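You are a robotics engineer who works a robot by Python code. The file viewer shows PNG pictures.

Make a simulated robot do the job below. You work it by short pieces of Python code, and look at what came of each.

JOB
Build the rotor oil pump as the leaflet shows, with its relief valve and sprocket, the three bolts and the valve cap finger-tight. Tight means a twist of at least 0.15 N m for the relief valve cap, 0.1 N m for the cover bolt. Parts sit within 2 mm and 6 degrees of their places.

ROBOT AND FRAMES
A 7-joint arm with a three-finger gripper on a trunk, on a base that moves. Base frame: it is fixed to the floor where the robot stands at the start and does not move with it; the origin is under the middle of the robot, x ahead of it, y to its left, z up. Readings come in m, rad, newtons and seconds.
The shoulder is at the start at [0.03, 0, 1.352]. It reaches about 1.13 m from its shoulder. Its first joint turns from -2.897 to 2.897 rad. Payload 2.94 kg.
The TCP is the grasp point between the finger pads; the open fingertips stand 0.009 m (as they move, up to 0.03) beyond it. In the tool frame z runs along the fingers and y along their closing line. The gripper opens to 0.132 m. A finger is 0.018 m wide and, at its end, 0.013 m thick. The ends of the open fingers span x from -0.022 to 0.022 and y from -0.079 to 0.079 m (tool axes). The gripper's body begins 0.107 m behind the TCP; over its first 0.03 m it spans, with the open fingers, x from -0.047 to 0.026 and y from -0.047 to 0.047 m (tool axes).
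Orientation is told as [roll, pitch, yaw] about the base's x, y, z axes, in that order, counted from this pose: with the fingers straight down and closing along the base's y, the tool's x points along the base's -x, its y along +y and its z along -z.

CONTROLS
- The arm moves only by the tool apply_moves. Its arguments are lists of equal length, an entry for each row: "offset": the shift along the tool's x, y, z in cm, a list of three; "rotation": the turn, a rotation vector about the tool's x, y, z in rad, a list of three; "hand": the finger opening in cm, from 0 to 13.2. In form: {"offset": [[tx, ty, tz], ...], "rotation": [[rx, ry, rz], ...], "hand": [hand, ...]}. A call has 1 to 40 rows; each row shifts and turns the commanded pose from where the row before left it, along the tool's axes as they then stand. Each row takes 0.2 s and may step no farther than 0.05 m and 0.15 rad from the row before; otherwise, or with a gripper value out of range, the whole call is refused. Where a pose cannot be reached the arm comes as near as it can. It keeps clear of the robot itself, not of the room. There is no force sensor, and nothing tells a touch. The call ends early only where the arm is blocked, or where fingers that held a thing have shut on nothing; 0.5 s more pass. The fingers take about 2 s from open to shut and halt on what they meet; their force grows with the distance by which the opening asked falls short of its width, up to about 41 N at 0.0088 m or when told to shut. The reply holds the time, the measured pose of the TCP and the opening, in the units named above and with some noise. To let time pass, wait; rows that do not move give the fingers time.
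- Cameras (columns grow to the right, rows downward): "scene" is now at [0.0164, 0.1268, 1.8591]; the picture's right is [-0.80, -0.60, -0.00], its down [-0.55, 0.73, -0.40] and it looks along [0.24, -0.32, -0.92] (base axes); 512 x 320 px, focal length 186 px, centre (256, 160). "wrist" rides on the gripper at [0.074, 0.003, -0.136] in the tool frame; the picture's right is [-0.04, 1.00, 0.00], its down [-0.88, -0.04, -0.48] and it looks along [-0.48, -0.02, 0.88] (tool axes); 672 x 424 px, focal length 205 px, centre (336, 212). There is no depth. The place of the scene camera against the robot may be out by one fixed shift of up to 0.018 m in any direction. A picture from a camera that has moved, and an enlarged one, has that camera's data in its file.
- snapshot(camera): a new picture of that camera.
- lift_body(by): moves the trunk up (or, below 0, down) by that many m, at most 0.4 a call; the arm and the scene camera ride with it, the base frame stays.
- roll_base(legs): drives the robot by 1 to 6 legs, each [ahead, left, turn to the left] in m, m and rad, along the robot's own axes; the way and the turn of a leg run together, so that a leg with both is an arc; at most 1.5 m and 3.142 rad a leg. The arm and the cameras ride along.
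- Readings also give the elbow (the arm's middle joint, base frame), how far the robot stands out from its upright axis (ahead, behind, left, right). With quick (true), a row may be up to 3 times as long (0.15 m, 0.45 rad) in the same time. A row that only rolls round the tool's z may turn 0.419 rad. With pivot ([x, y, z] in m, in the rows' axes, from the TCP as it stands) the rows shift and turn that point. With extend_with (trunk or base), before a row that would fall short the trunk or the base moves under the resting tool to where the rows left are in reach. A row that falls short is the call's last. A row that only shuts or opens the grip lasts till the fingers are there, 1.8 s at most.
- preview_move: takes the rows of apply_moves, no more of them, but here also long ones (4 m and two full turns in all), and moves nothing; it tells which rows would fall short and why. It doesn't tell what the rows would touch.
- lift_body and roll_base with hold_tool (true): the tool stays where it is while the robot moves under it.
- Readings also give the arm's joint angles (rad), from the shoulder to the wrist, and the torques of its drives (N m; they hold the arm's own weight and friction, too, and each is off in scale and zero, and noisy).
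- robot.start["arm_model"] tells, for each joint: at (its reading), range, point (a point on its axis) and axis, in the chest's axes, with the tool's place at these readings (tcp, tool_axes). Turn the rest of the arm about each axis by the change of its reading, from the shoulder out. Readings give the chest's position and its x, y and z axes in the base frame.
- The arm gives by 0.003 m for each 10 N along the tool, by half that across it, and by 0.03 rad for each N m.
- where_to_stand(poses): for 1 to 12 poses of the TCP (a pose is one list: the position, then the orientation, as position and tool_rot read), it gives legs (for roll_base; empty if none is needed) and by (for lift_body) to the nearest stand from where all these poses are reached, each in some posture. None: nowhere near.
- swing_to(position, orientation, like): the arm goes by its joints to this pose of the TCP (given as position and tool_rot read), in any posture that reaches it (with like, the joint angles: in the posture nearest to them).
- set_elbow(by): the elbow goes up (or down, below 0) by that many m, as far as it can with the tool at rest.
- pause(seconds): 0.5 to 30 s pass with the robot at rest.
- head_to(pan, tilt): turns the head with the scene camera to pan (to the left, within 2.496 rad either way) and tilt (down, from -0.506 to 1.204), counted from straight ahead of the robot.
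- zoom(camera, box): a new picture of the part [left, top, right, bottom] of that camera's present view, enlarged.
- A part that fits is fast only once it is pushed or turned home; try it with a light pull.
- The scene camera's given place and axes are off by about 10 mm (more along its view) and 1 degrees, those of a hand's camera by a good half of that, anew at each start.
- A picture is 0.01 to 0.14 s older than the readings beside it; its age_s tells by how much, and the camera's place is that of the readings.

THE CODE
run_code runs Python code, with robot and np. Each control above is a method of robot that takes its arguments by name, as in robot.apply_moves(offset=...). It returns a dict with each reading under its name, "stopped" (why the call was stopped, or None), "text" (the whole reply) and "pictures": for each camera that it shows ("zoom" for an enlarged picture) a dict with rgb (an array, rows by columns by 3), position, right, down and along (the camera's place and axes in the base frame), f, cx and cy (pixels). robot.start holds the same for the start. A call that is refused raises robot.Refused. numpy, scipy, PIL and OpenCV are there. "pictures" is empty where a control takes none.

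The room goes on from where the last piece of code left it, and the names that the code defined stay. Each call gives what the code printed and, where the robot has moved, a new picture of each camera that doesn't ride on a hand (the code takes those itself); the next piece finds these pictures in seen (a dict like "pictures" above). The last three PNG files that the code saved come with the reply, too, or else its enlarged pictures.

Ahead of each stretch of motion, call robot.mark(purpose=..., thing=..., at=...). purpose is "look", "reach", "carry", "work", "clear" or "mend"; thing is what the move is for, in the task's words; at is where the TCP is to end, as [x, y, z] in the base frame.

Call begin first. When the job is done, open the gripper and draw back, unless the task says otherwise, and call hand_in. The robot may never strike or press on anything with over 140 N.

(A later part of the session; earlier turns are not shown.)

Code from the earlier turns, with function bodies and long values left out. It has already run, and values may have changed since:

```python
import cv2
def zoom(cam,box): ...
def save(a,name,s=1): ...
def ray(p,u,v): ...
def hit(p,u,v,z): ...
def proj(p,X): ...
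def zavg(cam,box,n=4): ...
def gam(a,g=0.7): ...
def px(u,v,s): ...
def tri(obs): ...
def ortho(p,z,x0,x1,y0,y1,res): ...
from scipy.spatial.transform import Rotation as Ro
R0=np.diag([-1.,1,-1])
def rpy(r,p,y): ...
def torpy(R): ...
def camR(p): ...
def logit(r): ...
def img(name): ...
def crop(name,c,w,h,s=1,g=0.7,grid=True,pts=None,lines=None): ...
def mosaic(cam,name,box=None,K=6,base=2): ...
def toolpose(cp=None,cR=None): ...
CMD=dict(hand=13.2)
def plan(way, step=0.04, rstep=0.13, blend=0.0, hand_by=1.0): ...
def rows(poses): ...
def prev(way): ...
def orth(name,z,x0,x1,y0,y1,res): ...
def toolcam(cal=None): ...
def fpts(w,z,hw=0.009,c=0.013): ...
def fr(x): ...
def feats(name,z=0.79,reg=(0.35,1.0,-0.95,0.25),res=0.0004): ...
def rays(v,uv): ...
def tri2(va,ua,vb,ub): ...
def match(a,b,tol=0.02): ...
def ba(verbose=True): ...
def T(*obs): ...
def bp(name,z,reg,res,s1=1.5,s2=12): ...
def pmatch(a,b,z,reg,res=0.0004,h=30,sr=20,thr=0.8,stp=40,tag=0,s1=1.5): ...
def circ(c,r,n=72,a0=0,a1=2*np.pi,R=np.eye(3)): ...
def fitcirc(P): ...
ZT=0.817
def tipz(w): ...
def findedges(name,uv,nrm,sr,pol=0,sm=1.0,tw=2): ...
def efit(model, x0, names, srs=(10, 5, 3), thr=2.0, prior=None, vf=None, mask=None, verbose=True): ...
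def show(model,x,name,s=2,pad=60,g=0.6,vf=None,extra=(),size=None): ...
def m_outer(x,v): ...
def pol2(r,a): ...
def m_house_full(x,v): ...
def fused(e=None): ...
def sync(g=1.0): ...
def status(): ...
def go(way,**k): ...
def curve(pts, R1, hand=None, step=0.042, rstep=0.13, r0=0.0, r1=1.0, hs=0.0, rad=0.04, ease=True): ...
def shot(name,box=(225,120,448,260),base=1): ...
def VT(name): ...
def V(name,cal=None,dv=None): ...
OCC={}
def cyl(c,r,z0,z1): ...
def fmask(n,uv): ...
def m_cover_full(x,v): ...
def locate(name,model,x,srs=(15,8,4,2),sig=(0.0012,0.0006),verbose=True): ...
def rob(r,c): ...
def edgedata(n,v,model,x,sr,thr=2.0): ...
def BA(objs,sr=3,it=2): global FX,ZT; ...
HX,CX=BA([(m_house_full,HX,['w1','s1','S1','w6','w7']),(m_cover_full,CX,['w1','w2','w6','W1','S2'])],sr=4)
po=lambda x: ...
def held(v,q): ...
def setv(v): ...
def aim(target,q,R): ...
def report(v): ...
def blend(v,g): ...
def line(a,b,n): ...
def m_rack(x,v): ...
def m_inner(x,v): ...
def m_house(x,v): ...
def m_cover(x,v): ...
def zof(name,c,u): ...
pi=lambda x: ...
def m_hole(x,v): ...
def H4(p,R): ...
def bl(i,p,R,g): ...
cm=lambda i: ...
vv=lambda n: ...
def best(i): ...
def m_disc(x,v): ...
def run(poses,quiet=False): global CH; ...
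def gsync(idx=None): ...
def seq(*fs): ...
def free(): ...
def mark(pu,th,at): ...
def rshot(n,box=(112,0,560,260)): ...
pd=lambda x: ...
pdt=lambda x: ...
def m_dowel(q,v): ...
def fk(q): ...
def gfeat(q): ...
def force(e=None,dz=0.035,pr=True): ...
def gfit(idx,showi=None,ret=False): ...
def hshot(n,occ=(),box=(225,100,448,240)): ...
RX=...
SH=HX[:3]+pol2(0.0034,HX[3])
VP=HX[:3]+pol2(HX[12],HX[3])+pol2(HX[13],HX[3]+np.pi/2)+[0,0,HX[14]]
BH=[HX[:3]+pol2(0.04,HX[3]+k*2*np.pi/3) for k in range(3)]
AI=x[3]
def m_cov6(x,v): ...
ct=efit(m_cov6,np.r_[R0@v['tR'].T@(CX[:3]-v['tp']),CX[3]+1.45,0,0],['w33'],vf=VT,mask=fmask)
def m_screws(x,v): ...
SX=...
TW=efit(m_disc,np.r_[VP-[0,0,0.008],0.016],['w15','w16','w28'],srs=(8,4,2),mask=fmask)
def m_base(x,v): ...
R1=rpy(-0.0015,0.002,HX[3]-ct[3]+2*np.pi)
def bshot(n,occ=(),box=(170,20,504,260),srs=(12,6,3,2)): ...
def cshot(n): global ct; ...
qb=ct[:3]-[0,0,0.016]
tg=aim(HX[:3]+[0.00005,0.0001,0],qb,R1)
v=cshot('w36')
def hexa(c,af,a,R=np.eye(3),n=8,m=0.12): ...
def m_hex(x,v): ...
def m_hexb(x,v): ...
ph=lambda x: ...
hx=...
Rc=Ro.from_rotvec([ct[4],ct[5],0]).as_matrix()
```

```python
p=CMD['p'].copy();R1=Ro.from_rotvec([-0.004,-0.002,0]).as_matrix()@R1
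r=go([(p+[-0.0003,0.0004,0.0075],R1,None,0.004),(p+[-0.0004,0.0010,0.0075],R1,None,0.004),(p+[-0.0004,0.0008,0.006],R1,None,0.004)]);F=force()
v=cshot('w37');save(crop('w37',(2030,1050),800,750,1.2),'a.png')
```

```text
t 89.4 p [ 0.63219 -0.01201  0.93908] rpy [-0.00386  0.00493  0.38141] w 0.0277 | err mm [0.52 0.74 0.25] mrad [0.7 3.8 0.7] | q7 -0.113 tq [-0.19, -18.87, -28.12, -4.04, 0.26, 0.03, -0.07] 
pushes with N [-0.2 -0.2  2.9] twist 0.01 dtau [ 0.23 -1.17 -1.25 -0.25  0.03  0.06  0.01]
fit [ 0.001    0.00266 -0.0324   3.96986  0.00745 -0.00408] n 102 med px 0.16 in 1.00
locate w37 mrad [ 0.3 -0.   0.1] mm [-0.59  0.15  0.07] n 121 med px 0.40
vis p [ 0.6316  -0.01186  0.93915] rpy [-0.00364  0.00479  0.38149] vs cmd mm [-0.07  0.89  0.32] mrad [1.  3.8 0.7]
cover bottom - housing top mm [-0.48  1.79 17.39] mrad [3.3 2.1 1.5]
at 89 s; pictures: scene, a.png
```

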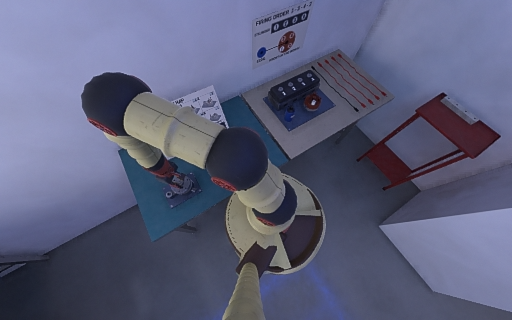

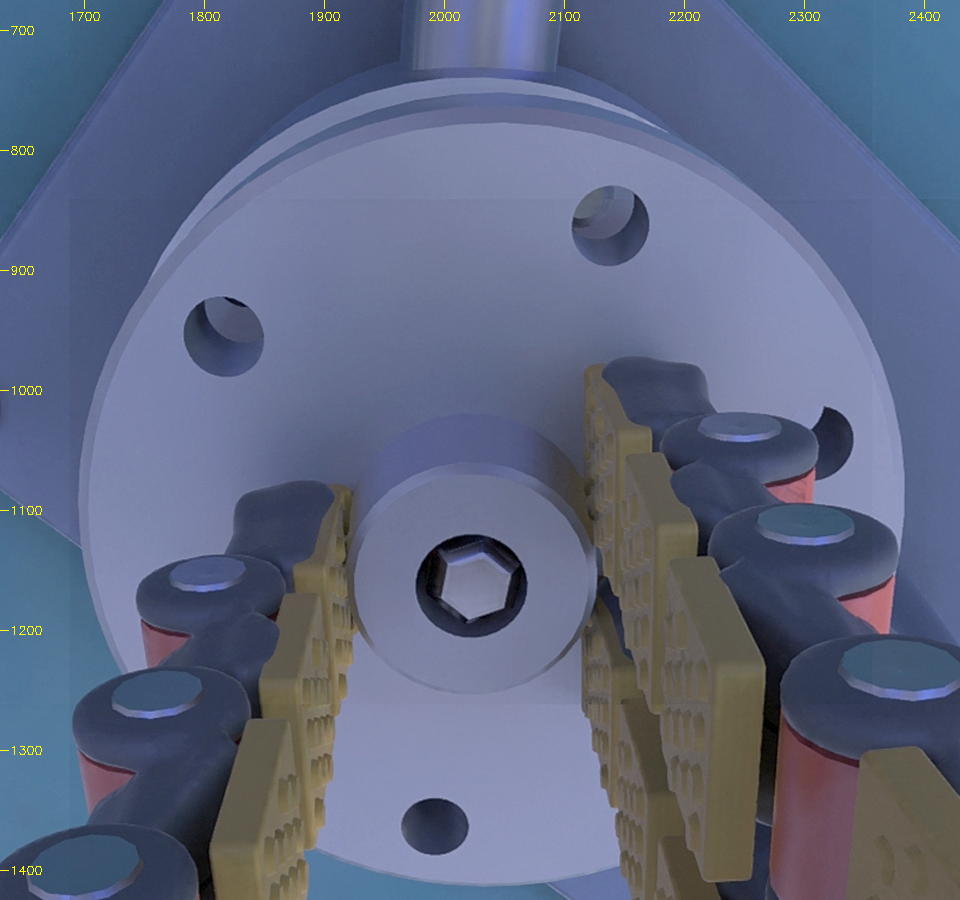

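```python
blend(v,0.55);qb=ct[:3]-[0,0,0.016];tg=aim(HX[:3],qb,R1)
r=go([(tg+[0,0,0.0155],R1,None,0.002),(tg+[0,0,0.0115],R1,None,0.002)]);F=force()
v=cshot('w38');save(crop('w38',(2030,1050),800,750,1.2),'a.png')
```

```text
t 90.5 p [ 0.63119 -0.01317  0.9338 ] rpy [-0.00223  0.00357  0.38164] w 0.0277 | err mm [-0.72  0.3   0.54] mrad [2.7 3.2 0.9] | q7 -0.122 tq [0.09, -18.42, -27.16, -3.57, 0.31, 0.42, -0.14] 
pushes with N [-1.2 -0.5  3.3] twist -0.06 dtau [ 0.51 -0.66 -0.4   0.12  0.08  0.45 -0.06]
fit [ 0.00099  0.00267 -0.03234  3.96985  0.00702 -0.00295] n 99 med px 0.19 in 0.98
locate w38 mrad [-0.2 -0.3  0. ] mm [ 0.28 -0.71  0.52] n 97 med px 0.48
vis p [ 0.63147 -0.01388  0.93432] rpy [-0.00257  0.00337  0.38168] vs cmd mm [-0.44 -0.41  1.06] mrad [2.5 2.9 0.9]
cover bottom - housing top mm [-0.59 -0.17 12.63] mrad [4.  2.  1.7]
at 91 s; pictures: scene, a.png
```

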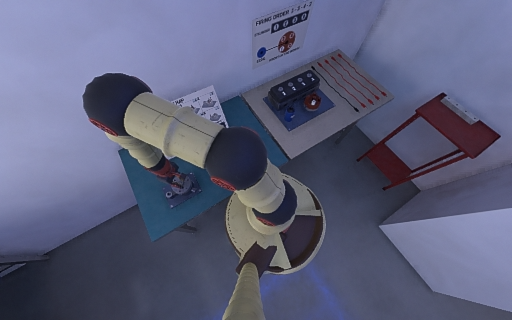

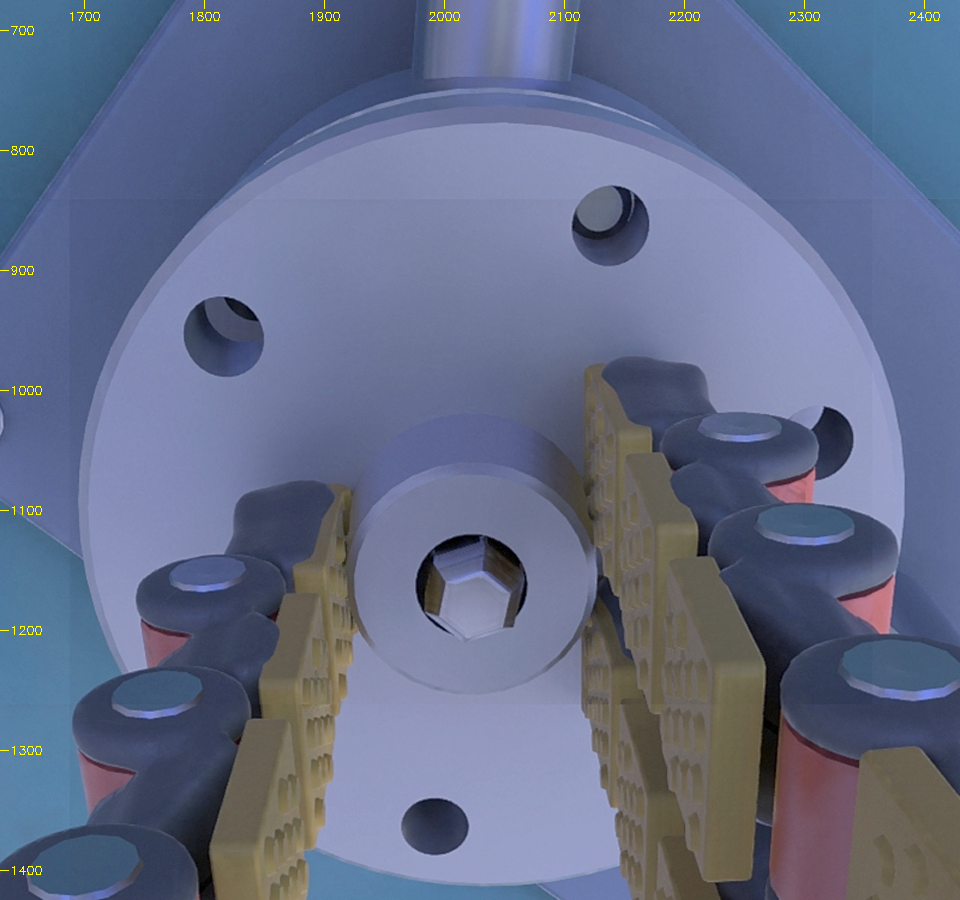

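```python
R1=Ro.from_rotvec([-0.002,-0.001,-0.001]).as_matrix()@R1
p=CMD['p']+[0.0005,0.0001,0]
r=go([(p-[0,0,0.006],R1,None,0.002)]);F=force()
v=cshot('w39');save(crop('w39',(2030,1050),800,750,1.2),'a.png')
if F[2]>-6:
    r=go([(CMD['p']+[-F[0]*1e-4,-F[1]*1e-4,-0.0085],R1,None,0.0025)]);F=force()
    v=cshot('w40');save(crop('w40',(2030,1050),800,750,1.2),'a.png')
```

```text
t 91.6 p [ 0.63118 -0.01376  0.92777] rpy [-0.00241  0.00332  0.38195] w 0.0277 | err mm [-1.23 -0.39  0.51] mrad [4.7 3.9 2.2] | q7 -0.119 tq [-1.1, -18.17, -27.82, -3.71, 0.15, 0.31, -0.08] 
pushes with N [-1.   0.2  3.1] twist 0.00 dtau [-0.68 -0.27 -1.12 -0.1  -0.08  0.34  0.  ]
fit [ 0.00098  0.00266 -0.03233  3.97001  0.00763 -0.00278] n 94 med px 0.21 in 0.96
locate w39 mrad [-0.  -0.1 -0.2] mm [0.21 0.07 0.18] n 90 med px 0.47
vis p [ 0.63138 -0.01369  0.92795] rpy [-0.00247  0.00323  0.38171] vs cmd mm [-1.03 -0.32  0.69] mrad [4.6 3.8 2. ]
cover bottom - housing top mm [-0.69  0.03  6.27] mrad [4.6 2.3 1.8]
t 92.5 p [ 0.63117 -0.01436  0.92164] rpy [-0.00466 -0.005    0.38103] w 0.0277 | err mm [-1.34 -0.97  2.88] mrad [ 5.7 -4.7  1.3] | q7 -0.117 tq [-1.24, -16.39, -25.39, -3.72, 0.16, -0.68, 0.09] 
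pushes with N [ 1.8  1.2 -6.2] twist 0.17 dtau [-0.82  1.58  1.18 -0.23 -0.07 -0.65  0.17]
fit [ 0.00097  0.00265 -0.0324   3.9693   0.0037   0.00401] n 99 med px 0.16 in 0.86
locate w40 mrad [ 0.  -0.2  0.4] mm [0.38 0.29 0.24] n 90 med px 0.44
vis p [ 0.63155 -0.01407  0.92188] rpy [-0.00468 -0.00517  0.38145] vs cmd mm [-0.96 -0.69  3.12] mrad [ 5.7 -4.8  1.7]
cover bottom - housing top mm [-0.18 -0.42  0.13] mrad [-0.5 -1.4  0.9]
at 93 s; pictures: scene, a.png
```

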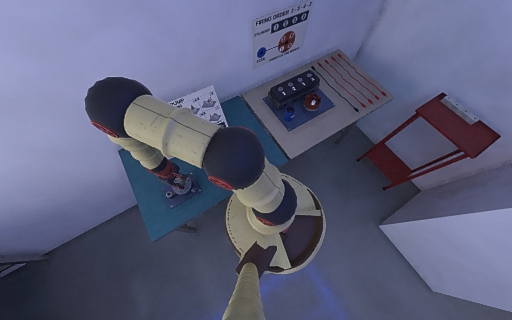

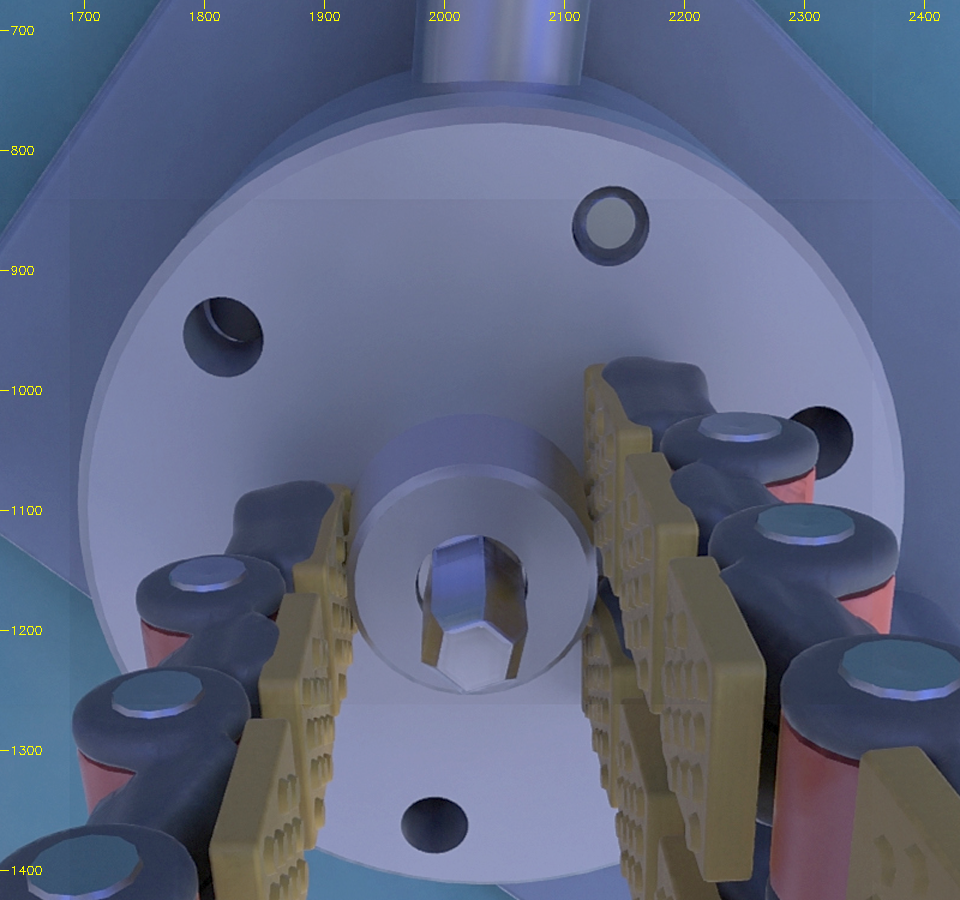

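```python
BT=[T(('w20',2162,823),('w26',1971,749))[0],T(('w20',2353,1095),('w26',2348,635),('w32',3282,540))[0],T(('w20',2505,1317),('w11',1963,497))[0]];print(BT)
rowsi=[]
for b,ns in zip(BT,(('w20','w26'),('w20','w26'),('w20','w11'))):
    rowsi.append(np.vstack([gam(orth(n,b[2],b[0]-0.015,b[0]+0.015,b[1]-0.015,b[1]+0.015,0.00007),0.5)[:425,:425] for n in ns]))
save(np.hstack(rowsi),'a.png')
save(np.hstack([crop('w32',(3200,540),360,260,2.4,g=0.55),crop('w20',(2490,1290),200,200,3.12,g=0.55)]),'b.png')
```

```text
[array([ 0.55462, -0.4287 ,  0.86106]), array([ 0.57017, -0.3874 ,  0.86194]), array([ 0.58578, -0.34658,  0.86165])]
at 93 s; pictures: a.png, b.png
```

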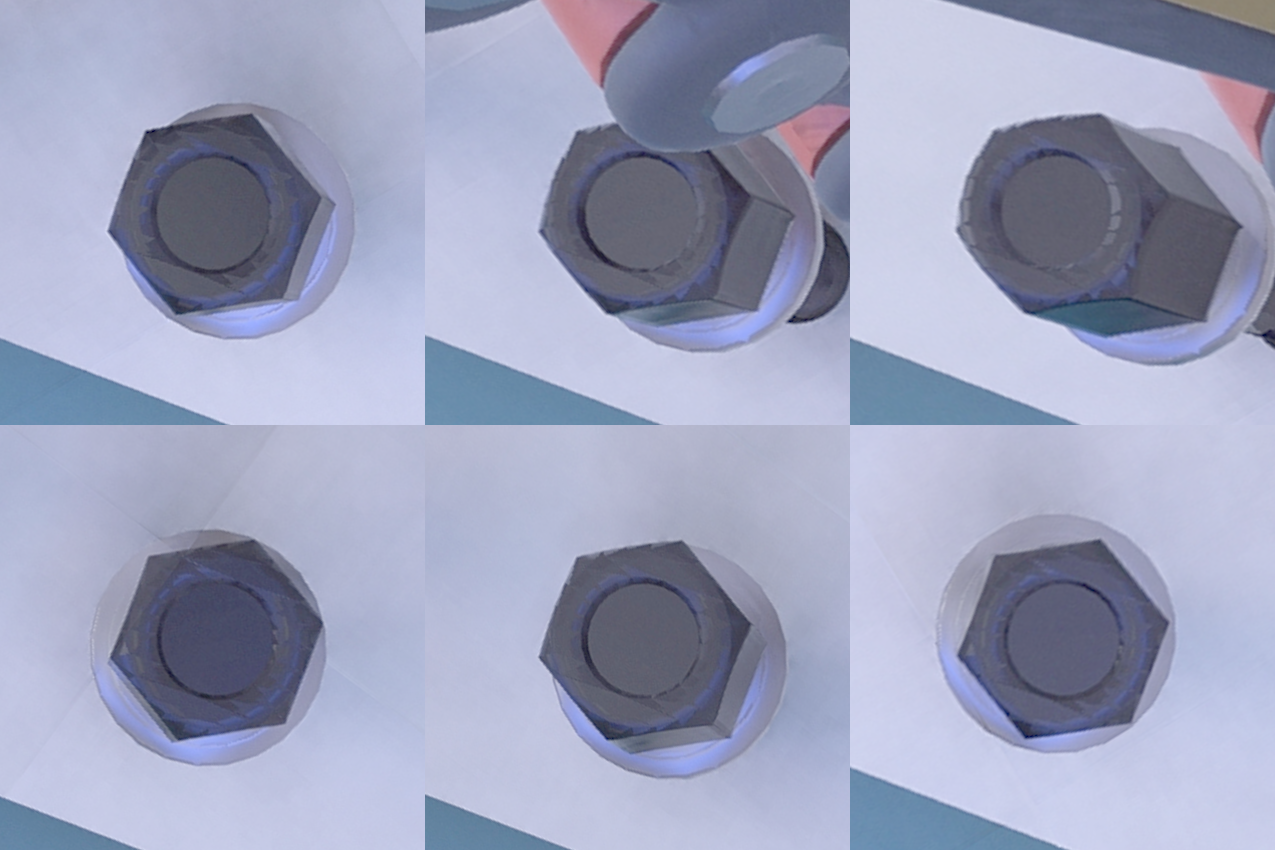

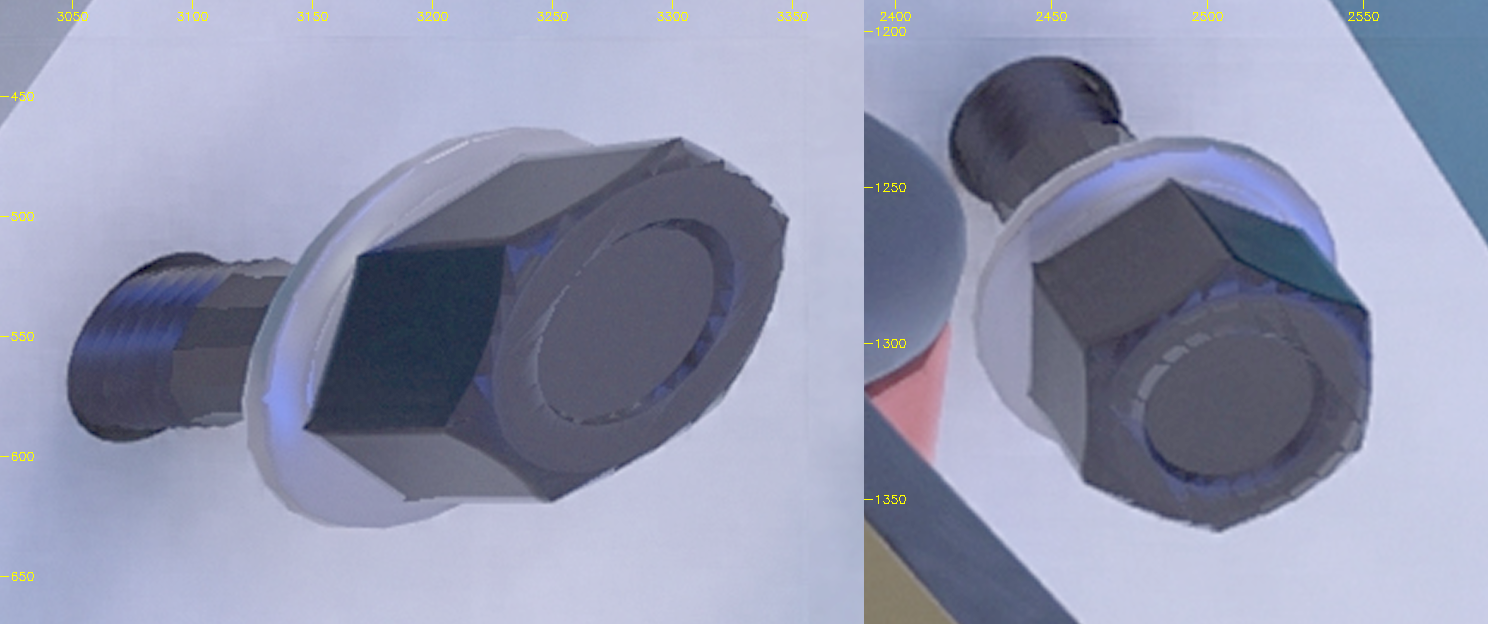

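```python
def m_bolt(x,v): return [(L,1) for L in hexa(x[:3]-[0,0,0.0003],0.013,x[3]+np.pi/6,m=0.15)]+[(circ(x[:3]-[0,0,0.0005],0.0039,40),-1)]
BX=[efit(m_bolt,np.r_[b,0.15],ns,srs=(3,2),thr=1.0,mask=fmask) for b,ns in zip(BT,(('w20','w26','w32'),('w20','w26','w32','w11'),('w20','w11','w26')))]
b=BX[1];v=V('w32')
for k in range(6):
    c=b[:3]+pol2(0.0075,b[3]+np.pi/6+k*np.pi/3);print(k,zof('w32',c,(3206,588)),zof('w32',c,(3148,588)),zof('w32',c,(3230,513)),zof('w32',c,(3169,517)))
save(np.hstack([show(m_bolt,b,'w32',s=2.4,size=(500,260),extra=[circ([b[0],b[1],z],r_) for z,r_ in((0.8514,0.0088),(0.8494,0.0088),(RX[2],0.004))]),show(m_bolt,BX[0],'w26',s=2.4,size=(200,260))]),'a.png')
```

```text
fit [ 0.55457 -0.42878  0.86257  0.16151] n 260 med px 0.35 in 0.82
fit [ 0.57018 -0.38764  0.86247  0.16549] n 289 med px 0.46 in 0.73
fit [ 0.5858  -0.34647  0.86232  0.16217] n 176 med px 0.30 in 0.79
0 (np.float64(0.8422), np.float64(74.7)) (np.float64(0.8333), np.float64(70.0)) (np.float64(0.8465), np.float64(1.8)) (np.float64(0.8375), np.float64(1.0))
1 (np.float64(0.8475), np.float64(108.9)) (np.float64(0.8389), np.float64(102.6)) (np.float64(0.8519), np.float64(36.9)) (np.float64(0.8433), np.float64(34.3))
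2 (np.float64(0.8577), np.float64(73.1)) (np.float64(0.8495), np.float64(68.5)) (np.float64(0.8616), np.float64(0.2)) (np.float64(0.8534), np.float64(0.7))
3 (np.float64(0.8617), np.float64(0.3)) (np.float64(0.8535), np.float64(1.3)) (np.float64(0.8651), np.float64(74.8)) (np.float64(0.8568), np.float64(71.9))
4 (np.float64(0.8556), np.float64(31.0)) (np.float64(0.847), np.float64(30.6)) (np.float64(0.8589), np.float64(106.2)) (np.float64(0.8502), np.float64(101.8))
5 (np.float64(0.8463), np.float64(7.6)) (np.float64(0.8374), np.float64(6.2)) (np.float64(0.85), np.float64(66.8)) (np.float64(0.841), np.float64(64.3))
at 93 s; pictures: a.png
```

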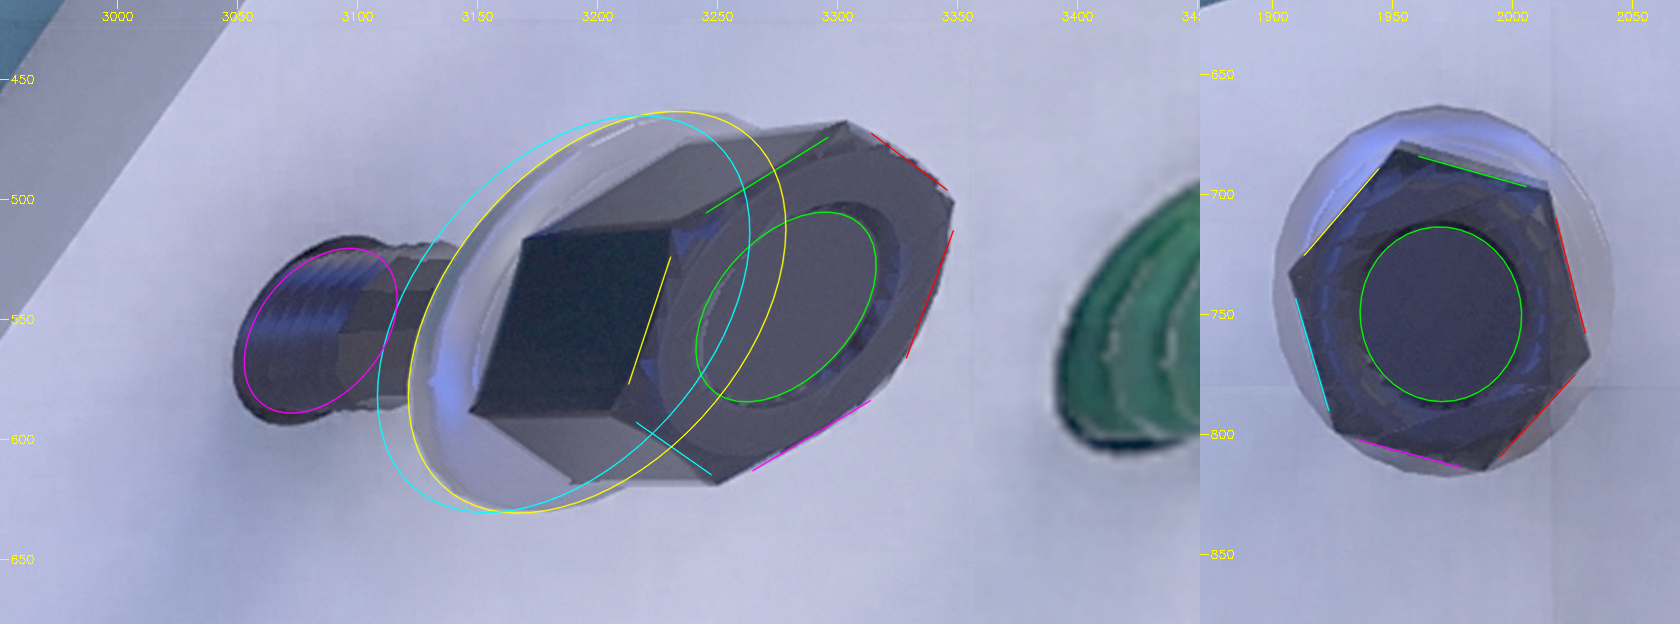

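```python
mark('clear','cover',CMD['p']+[0,0,0.05])
r=run(seq(lambda:plan([(CMD['p']+[-0.0005,0,0.0025],None,3.9)]),lambda:curve([CMD['p']+[0,0,0.044]],None,step=0.015)));free()
shot('w41',(170,20,504,260));OCC['w41']=[proj(V('w41'),cyl(HX,0.051,HX[2],HX[2]+0.016))];v=locate('w41',m_base,None);report(v)
OCC['w41']=[]
c6=efit(m_cov6,np.r_[HX[:3]+[0,0,0.016],HX[3],0,0],['w41'],mask=lambda n,uv:fmask(n,uv)&(np.linalg.norm(uv-proj(V(n),SH+[0,0,0.032]),axis=1)>90),srs=(5,2));print((c6[:4]-HX[:4])*1e3)
save(show(m_cov6,c6,'w41',s=1.5,pad=100),'b.png')
gsync();R1=rpy(0,0,BX[2][3]+np.pi/6)
tg=BX[2][:3]+[0,0,0.029+0.006]
mark('reach','cover bolt',tg-[0,0,0.014])
r=run(curve([[0.625,-0.05,0.97],tg+[0,0.01,0.035],tg],R1,hand=2.2,r1=0.88,rad=0.03));free()
v=rshot('w42')
pb=lambda x:[(x[2]-0.8624)/1e-5]
bx=efit(m_bolt,BX[2],['w42'],srs=(3,2),thr=1,prior=pb)
print('part in tool',R0@v['tR'].T@(bx[:3]-v['tp'])*1e3)
save(crop('w42',(2016,1000),1200,900,1.2,lines=[proj(v,c[0]) for c in m_rack(RX,v)+m_bolt(bx,v)]),'a.png')
```

```text
t 94.2 p [ 0.63216 -0.01371  0.96598] rpy [-0.00498 -0.00475  0.38098] w 0.039 | err mm [ 0.15 -0.33  0.71] mrad [ 5.3 -4.6  1.3] | q7 -0.12 tq [-0.23, -16.75, -27.36, -4.35, 0.27, 0.12, -0.07] 
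locate w41 mrad [-0.4 -0.1  0.3] mm [ 0.19 -0.7   0.21] n 91 med px 0.49
vis p [ 0.63235 -0.01441  0.96619] rpy [-0.00543 -0.00471  0.38131] vs cmd mm [ 0.34 -1.03  0.93] mrad [ 4.8 -4.7  1.6]
fit [ 0.63164 -0.01123  0.88936 -1.93216  0.00393 -0.00033] n 84 med px 0.22 in 1.00
[-0.24362 -0.31504 16.01335  1.16128]
t 98.1 p [ 0.58661 -0.34566  0.89689] rpy [0.00161 0.00031 0.68839] w 0.0219 | err mm [ 0.81  0.82 -0.43] mrad [1.  1.3 2.6] | q7 -1.168 tq [-0.48, -17.97, -25.86, -2.8, 0.31, 0.06, -0.13] 
locate w42 mrad [-0.3  0.2  0.2] mm [-0.16 -0.69 -0.11] n 72 med px 0.06
vis p [ 0.58645 -0.34634  0.89677] rpy [0.0015  0.00061 0.68862] vs cmd mm [ 0.65  0.13 -0.54] mrad [0.8 1.4 2.9]
fit [ 0.58581 -0.34647  0.8624   0.15947] n 89 med px 0.40 in 0.85
part in tool [ -0.55694   0.26728 -34.37541]
at 98 s; pictures: scene, b.png, a.png
```

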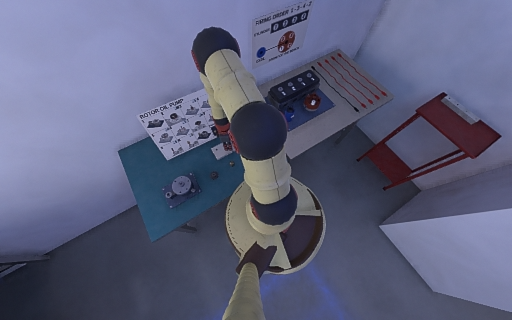

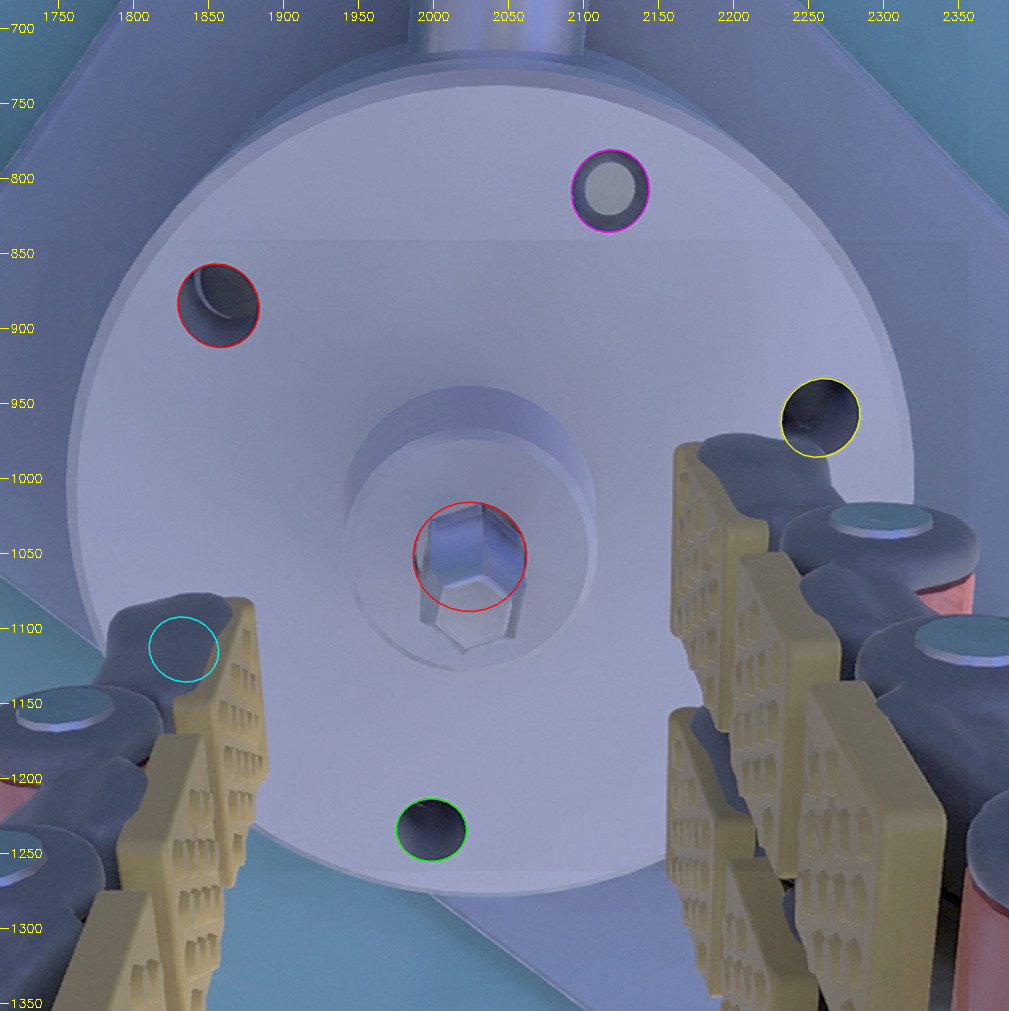

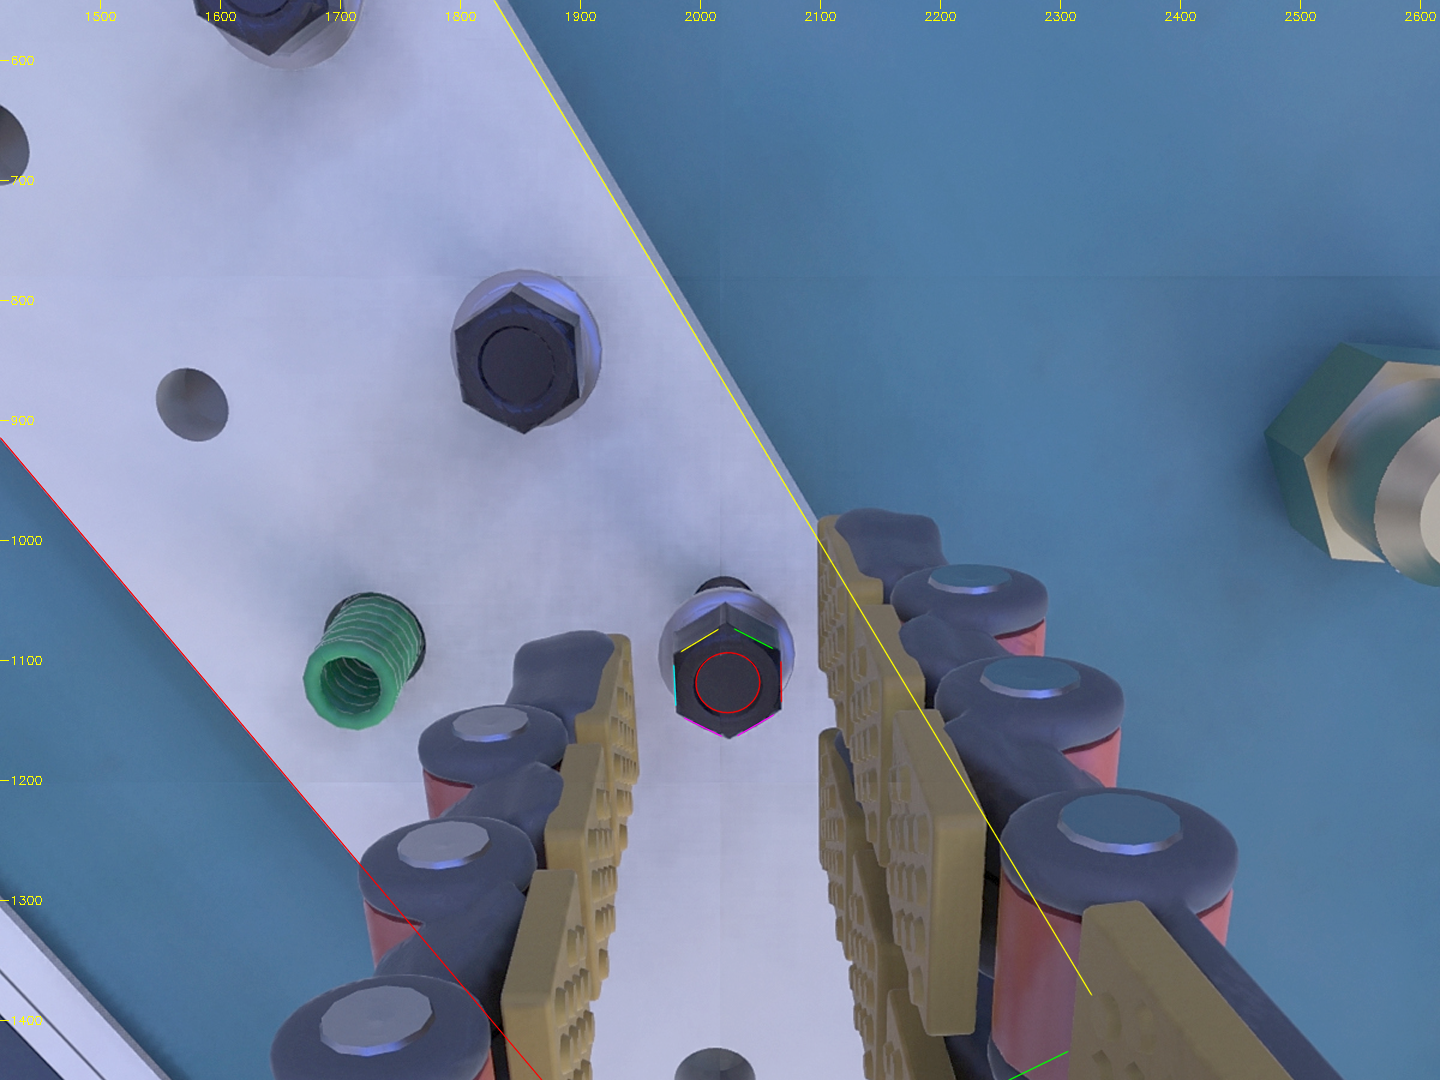

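```python
def pickbolt(n,bx,v,R1):
    blend(v,0.5);tg=np.array([bx[0],bx[1],0.8841])
    r=go([(tg,R1,None,0.006),(tg,R1,0.5)]);force()
    v=rshot(n)
    b2=efit(m_bolt,bx,[n],srs=(5,2),thr=1,prior=pb)
    q=R0@v['tR'].T@(b2[:3]-v['tp']);print('part in tool',q*1e3)
    save(show(m_bolt,b2,n,s=4,size=(260,260)),'a.png')
    return v,q
v,qd=pickbolt('w43',bx,v,R1)
```

```text
t 100.3 p [ 0.58513 -0.34571  0.88379] rpy [0.00601 0.00167 0.68857] w 0.0124 | err mm [-0.67  0.75 -0.31] mrad [3.6 5.1 2.8] | q7 -1.173 tq [-0.74, -17.86, -25.23, -3.03, 0.1, -0.3, -0.05] 
pushes with N [ 0.7 -0.6 -2.7] twist 0.04 dtau [-0.33  0.56  0.54 -0.17 -0.14 -0.29  0.04]
locate w43 mrad [-0.2 -0.   0. ] mm [-0.07 -0.75  0.39] n 67 med px 0.05
vis p [ 0.58506 -0.34646  0.88418] rpy [0.00583 0.00182 0.68859] vs cmd mm [-0.74  0.    0.08] mrad [3.4 5.1 2.8]
fit [ 0.58477 -0.34578  0.8624   0.16868] n 89 med px 0.74 in 0.72
part in tool [  0.24328   0.58605 -21.77988]
at 100 s; pictures: scene, a.png
```

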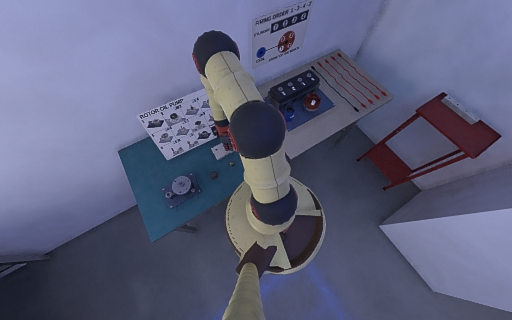

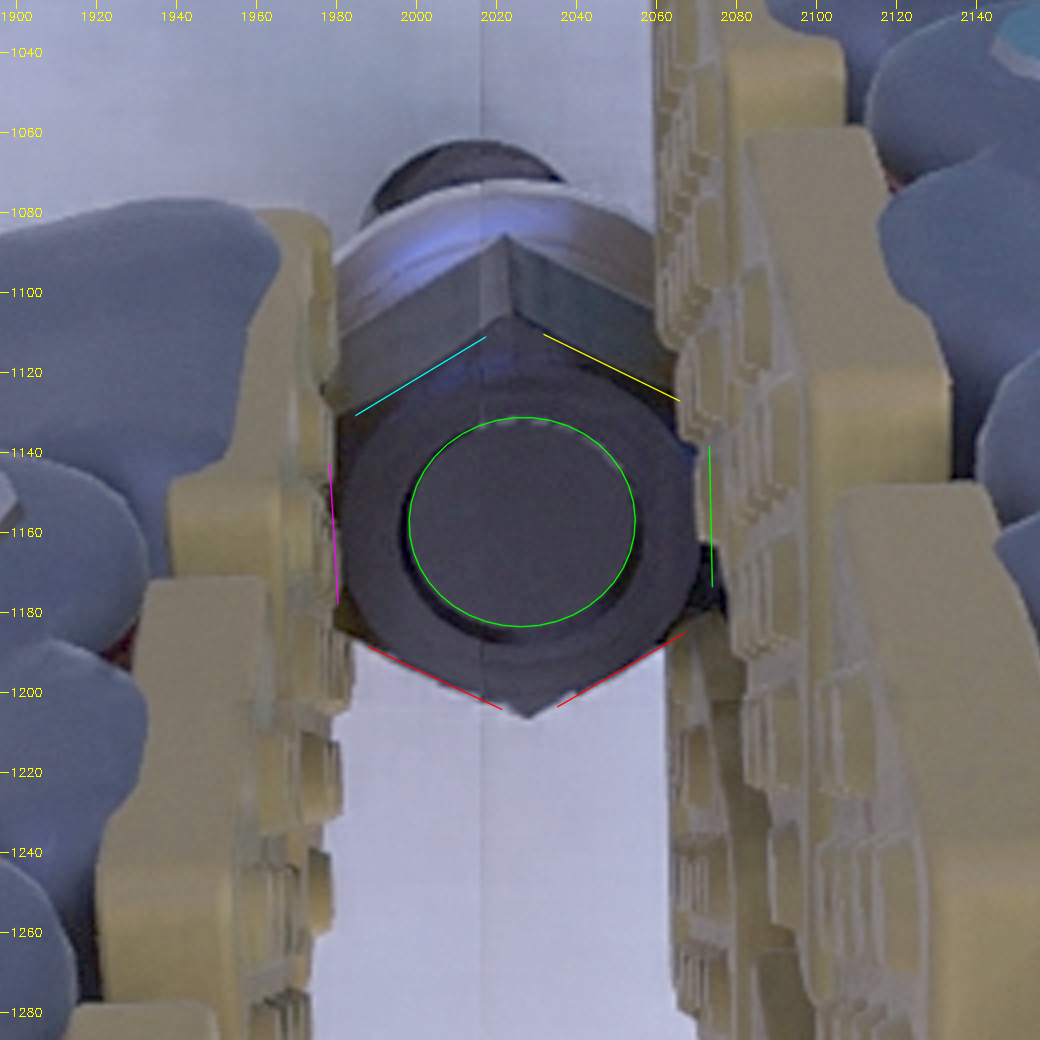

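```python
CV=np.r_[c6[:2],HX[2]+0.016,c6[3],CX[4:]]
def m_top(x,v):
    o=m_cover_full(CV,v)
    return m_screws(SX,v)+[(circ(TW[:3],TW[3],50),-1),(circ(VP,HX[15],30),1)]+[o[k] for k in range(5) if k not in FILLED]
FILLED=[]
def tshot(n,box=(170,0,504,260),verbose=True):
    shot(n,box);v=V(n)
    OCC[n]=[proj(v,cyl(SH,0.0145,HX[2]+0.016,HX[2]+0.032)),proj(v,cyl(SH,0.007,HX[2]+0.03,HX[2]+0.05)),proj(VT(n),cyl([0,0],0.0095,-0.02,-0.034))]
    body=cv2.convexHull(proj(v,cyl(HX,0.051,ZT+0.01,HX[2]+0.016)).astype(np.float32))
    keep=[i>3 or cv2.pointPolygonTest(body,tuple(map(float,proj(v,c[0].mean(0)))),True)<-35 for i,c in enumerate(m_top(None,v))]
    v=locate(n,lambda x,v:[c for c,k in zip(m_top(x,v),keep) if k],None,srs=(12,6,3,2),verbose=verbose);report(v);return v
def carrybolt(k,yaw,via):
    gsync();R1=rpy(0,0,yaw);tg=aim(BH[k]+[0,0,0.016+0.041+0.004],qd,R1)
    mark('carry','cover bolt',tg-[0,0,0.02])
    r=run(seq(lambda:plan([(CMD['p']+[0,0,0.018],None,None,0.006)]),lambda:curve([[CMD['p'][0],CMD['p'][1],0.965],via,[tg[0],tg[1],0.98],tg],R1,r0=0.1,r1=0.9,rad=0.025)));free()
    return R1
R1=carrybolt(1,0.5,[0.66,-0.1,0.985])
v=tshot('w44')
def m_shank(x,v): return [(circ([x[0],x[1],x[2]],x[3],24,np.pi-1.3,np.pi+1.3),0)]
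def inhand(n):
    bt=efit(m_bolt,np.r_[qd,-np.pi/6],[n],srs=(5,2),thr=1,prior=lambda x:[(x[2]-qd[2])/1e-5],vf=VT)
    return bt
bt=inhand('w44');vt=VT('w44')
save(np.hstack([show(m_top,None,'w44',s=0.7,size=(1200,1143)),crop('w44',(2020,1090),200,200,4,lines=[proj(vt,circ(bt[:3]-[0,0,z],r_)) for z,r_ in((0.011,0.0086),(0.040,0.004))]+[proj(v,circ(BH[1]+[0,0,0.016],0.0046))])]),'a.png')
```

```text
t 105.5 p [ 0.67276 -0.00517  0.95612] rpy [0.00185 0.00179 0.50484] w 0.0124 | err mm [ 1.32 -0.04  0.  ] mrad [0.8 2.5 4.8] | q7 -0.267 tq [-0.34, -18.9, -28.56, -4.62, 0.21, 0.12, -0.07] 
locate w44 mrad [0.1 0.  0. ] mm [-0.73 -0.59  0.1 ] n 264 med px 0.27
vis p [ 0.67203 -0.00576  0.95622] rpy [0.00194 0.00174 0.50488] vs cmd mm [ 0.6  -0.63  0.1 ] mrad [0.9 2.5 4.9]
fit [ 0.00032  0.00058 -0.02178 -0.53813] n 89 med px 0.73 in 0.65
at 106 s; pictures: scene, a.png
```

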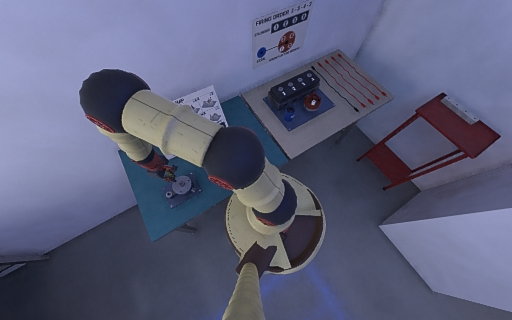

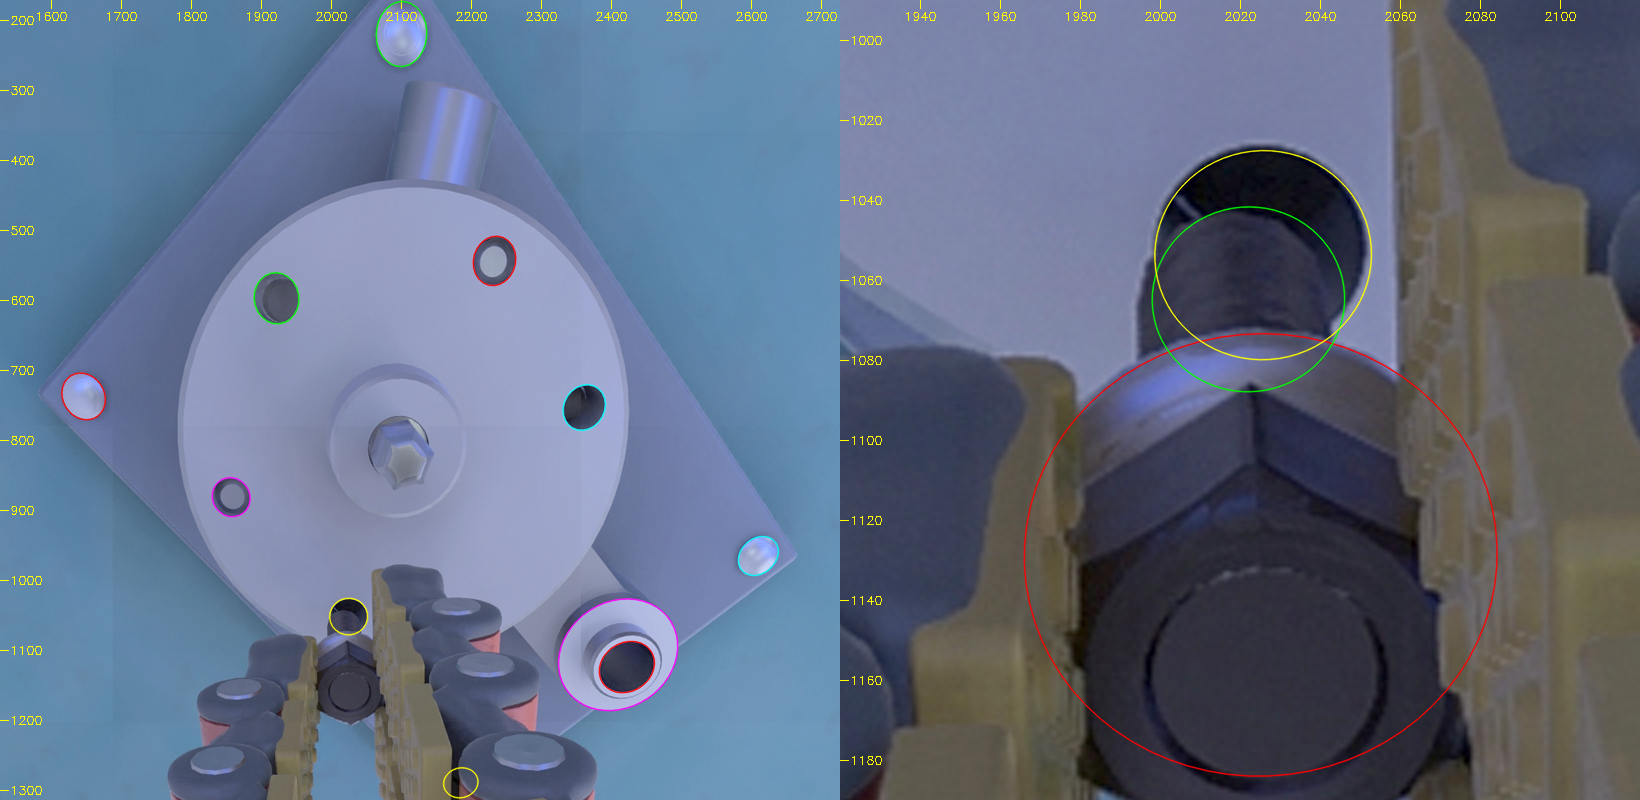

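```python
qt=np.array([0.0004,-0.00015,qd[2]-0.041]);print('tip - hole',(held(v,qt)-BH[1])*1e3)
blend(v,0.6);tg=aim(BH[1],qt,R1)
r=go([(tg+[-0.0002,-0.0002,0.018],R1,None,0.002),(tg+[0,0,0.011],R1,None,0.003)]);F=force()
if F[2]>-4:
    r=go([(tg+[0,0,0.002],R1,None,0.004)]);F=force()
v=tshot('w45');bt=inhand('w45');print('tip - hole',(held(v,qt)-BH[1])*1e3)
save(crop('w45',(2020,1110),240,240,4),'a.png')
```

```text
tip - hole [ 0.9335  -1.14083 20.10149]
t 106.8 p [ 0.67042 -0.00474  0.94696] rpy [ 0.00178 -0.00424  0.49459] w 0.0124 | err mm [-0.52 -0.17 -0.16] mrad [ 3.6 -2.9 -5.4] | q7 -0.26 tq [0.13, -18.82, -28.67, -4.82, 0.28, -0.01, -0.09] 
pushes with N [ 0.2 -0.3  0.5] twist -0.00 dtau [ 0.54  0.1  -0.56 -0.23  0.04 -0.   -0.  ]
t 107.8 p [ 0.67109 -0.00424  0.93806] rpy [ 0.00107 -0.00516  0.49612] w 0.0124 | err mm [ 0.15  0.32 -0.06] mrad [ 3.4 -4.  -3.9] | q7 -0.258 tq [-0.09, -19.41, -28.17, -4.27, 0.14, 0.07, -0.02] 
pushes with N [-0.1 -0.8  0.8] twist 0.07 dtau [ 0.32 -0.35 -0.17  0.19 -0.1   0.08  0.07]
locate w45 mrad [ 0.1 -0.  -0.1] mm [-0.11 -0.08 -0.29] n 248 med px 0.43
vis p [ 0.67098 -0.00432  0.93777] rpy [ 0.00115 -0.00521  0.49605] vs cmd mm [ 0.04  0.24 -0.35] mrad [ 3.5 -4.  -3.9]
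fit [ 0.00034  0.00057 -0.02178 -0.43399] n 89 med px 0.63 in 0.69
tip - hole [0.29333 0.46076 1.64903]
at 108 s; pictures: scene, a.png
```

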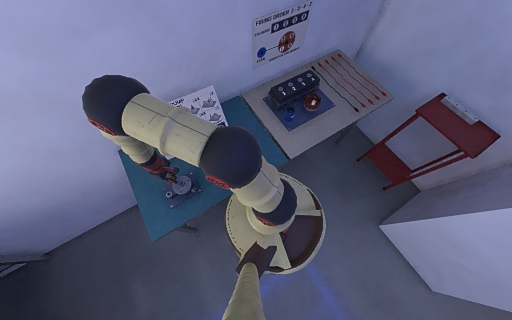

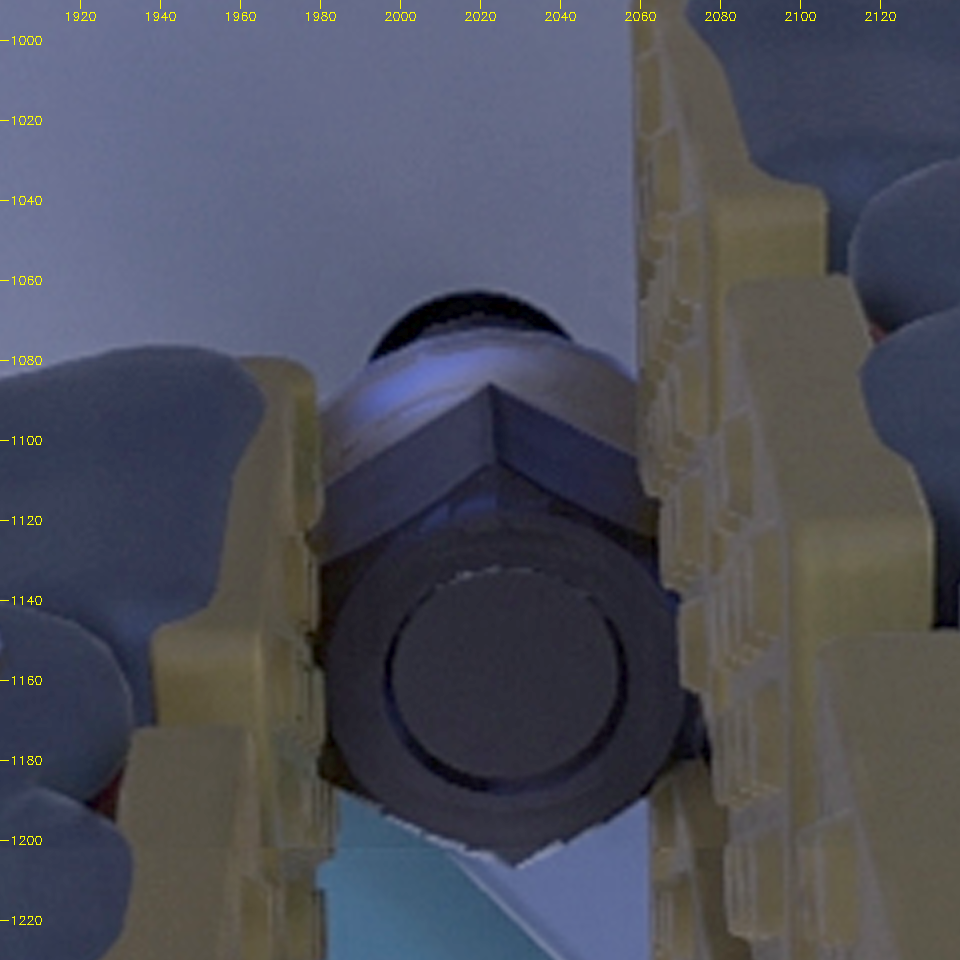

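```python
blend(v,0.4);tg=aim(BH[1]-[0.0001,0.0002,0],qt,R1)
for d in (0.0025,0.0065,0.0105,0.0135):
    r=go([(tg-[0,0,d],R1,None,0.0025)]);F=force()
    if F[2]<-3.5: break
v=tshot('w46');bt=inhand('w46');print('tip - hole',(held(v,qt)-BH[1])*1e3)
save(crop('w46',(2020,1110),240,240,4),'a.png')
```

```text
t 108.6 p [ 0.66953 -0.00528  0.93402] rpy [-0.00181 -0.00494  0.49574] w 0.0124 | err mm [-1.31 -0.52  0.4 ] mrad [ 0.8 -5.2 -4.3] | q7 -0.248 tq [-2.23, -19.16, -26.76, -3.54, 0.32, 0.32, -0.03] 
pushes with N [-1.7  1.9  0.2] twist 0.06 dtau [-1.82 -0.1   1.15  0.85  0.08  0.33  0.06]
t 109.6 p [ 0.67099 -0.00281  0.93091] rpy [-0.0028   0.00049  0.50117] w 0.0124 | err mm [0.14 1.95 1.28] mrad [-2.7 -0.9  1.2] | q7 -0.241 tq [-1.76, -19.18, -28.72, -4.87, 0.31, -0.12, -0.08] 
pushes with N [0.  1.8 0.4] twist 0.01 dtau [-1.35 -0.   -0.83 -0.5   0.07 -0.11  0.01]
t 110.2 p [ 0.67052 -0.00541  0.92751] rpy [ 0.0004  -0.00009  0.50069] w 0.0124 | err mm [-0.33 -0.65  1.88] mrad [0.4 0.1 0.7] | q7 -0.25 tq [-2.98, -19.6, -27.67, -4.35, 0.41, -0.19, -0.12] 
pushes with N [-0.4  3.4 -0.6] twist -0.03 dtau [-2.57 -0.36  0.2  -0.01  0.17 -0.18 -0.03]
t 110.7 p [ 0.67028 -0.00547  0.92709] rpy [-0.00542 -0.00204  0.50039] w 0.0124 | err mm [-0.57 -0.7   4.46] mrad [-3.8 -4.4  0.4] | q7 -0.237 tq [-3.85, -15.74, -23.36, -3.21, 0.63, 0.0, -0.08] 
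pushes with N [-1.3  5.2 -8.1] twist 0.01 dtau [-3.44  3.51  4.51  1.13  0.39  0.01  0.01]
locate w46 mrad [ 0.4 -0.3 -0.2] mm [0.76 0.56 0.29] n 246 med px 0.46
vis p [ 0.67104 -0.00491  0.92737] rpy [-0.00518 -0.00248  0.50018] vs cmd mm [ 0.2  -0.14  4.75] mrad [-3.4 -4.7  0.2]
fit [ 0.00033  0.00042 -0.02178 -0.51215] n 89 med px 0.80 in 0.55
tip - hole [ 0.38756 -0.55218 -8.74618]
at 111 s; pictures: scene, a.png
```

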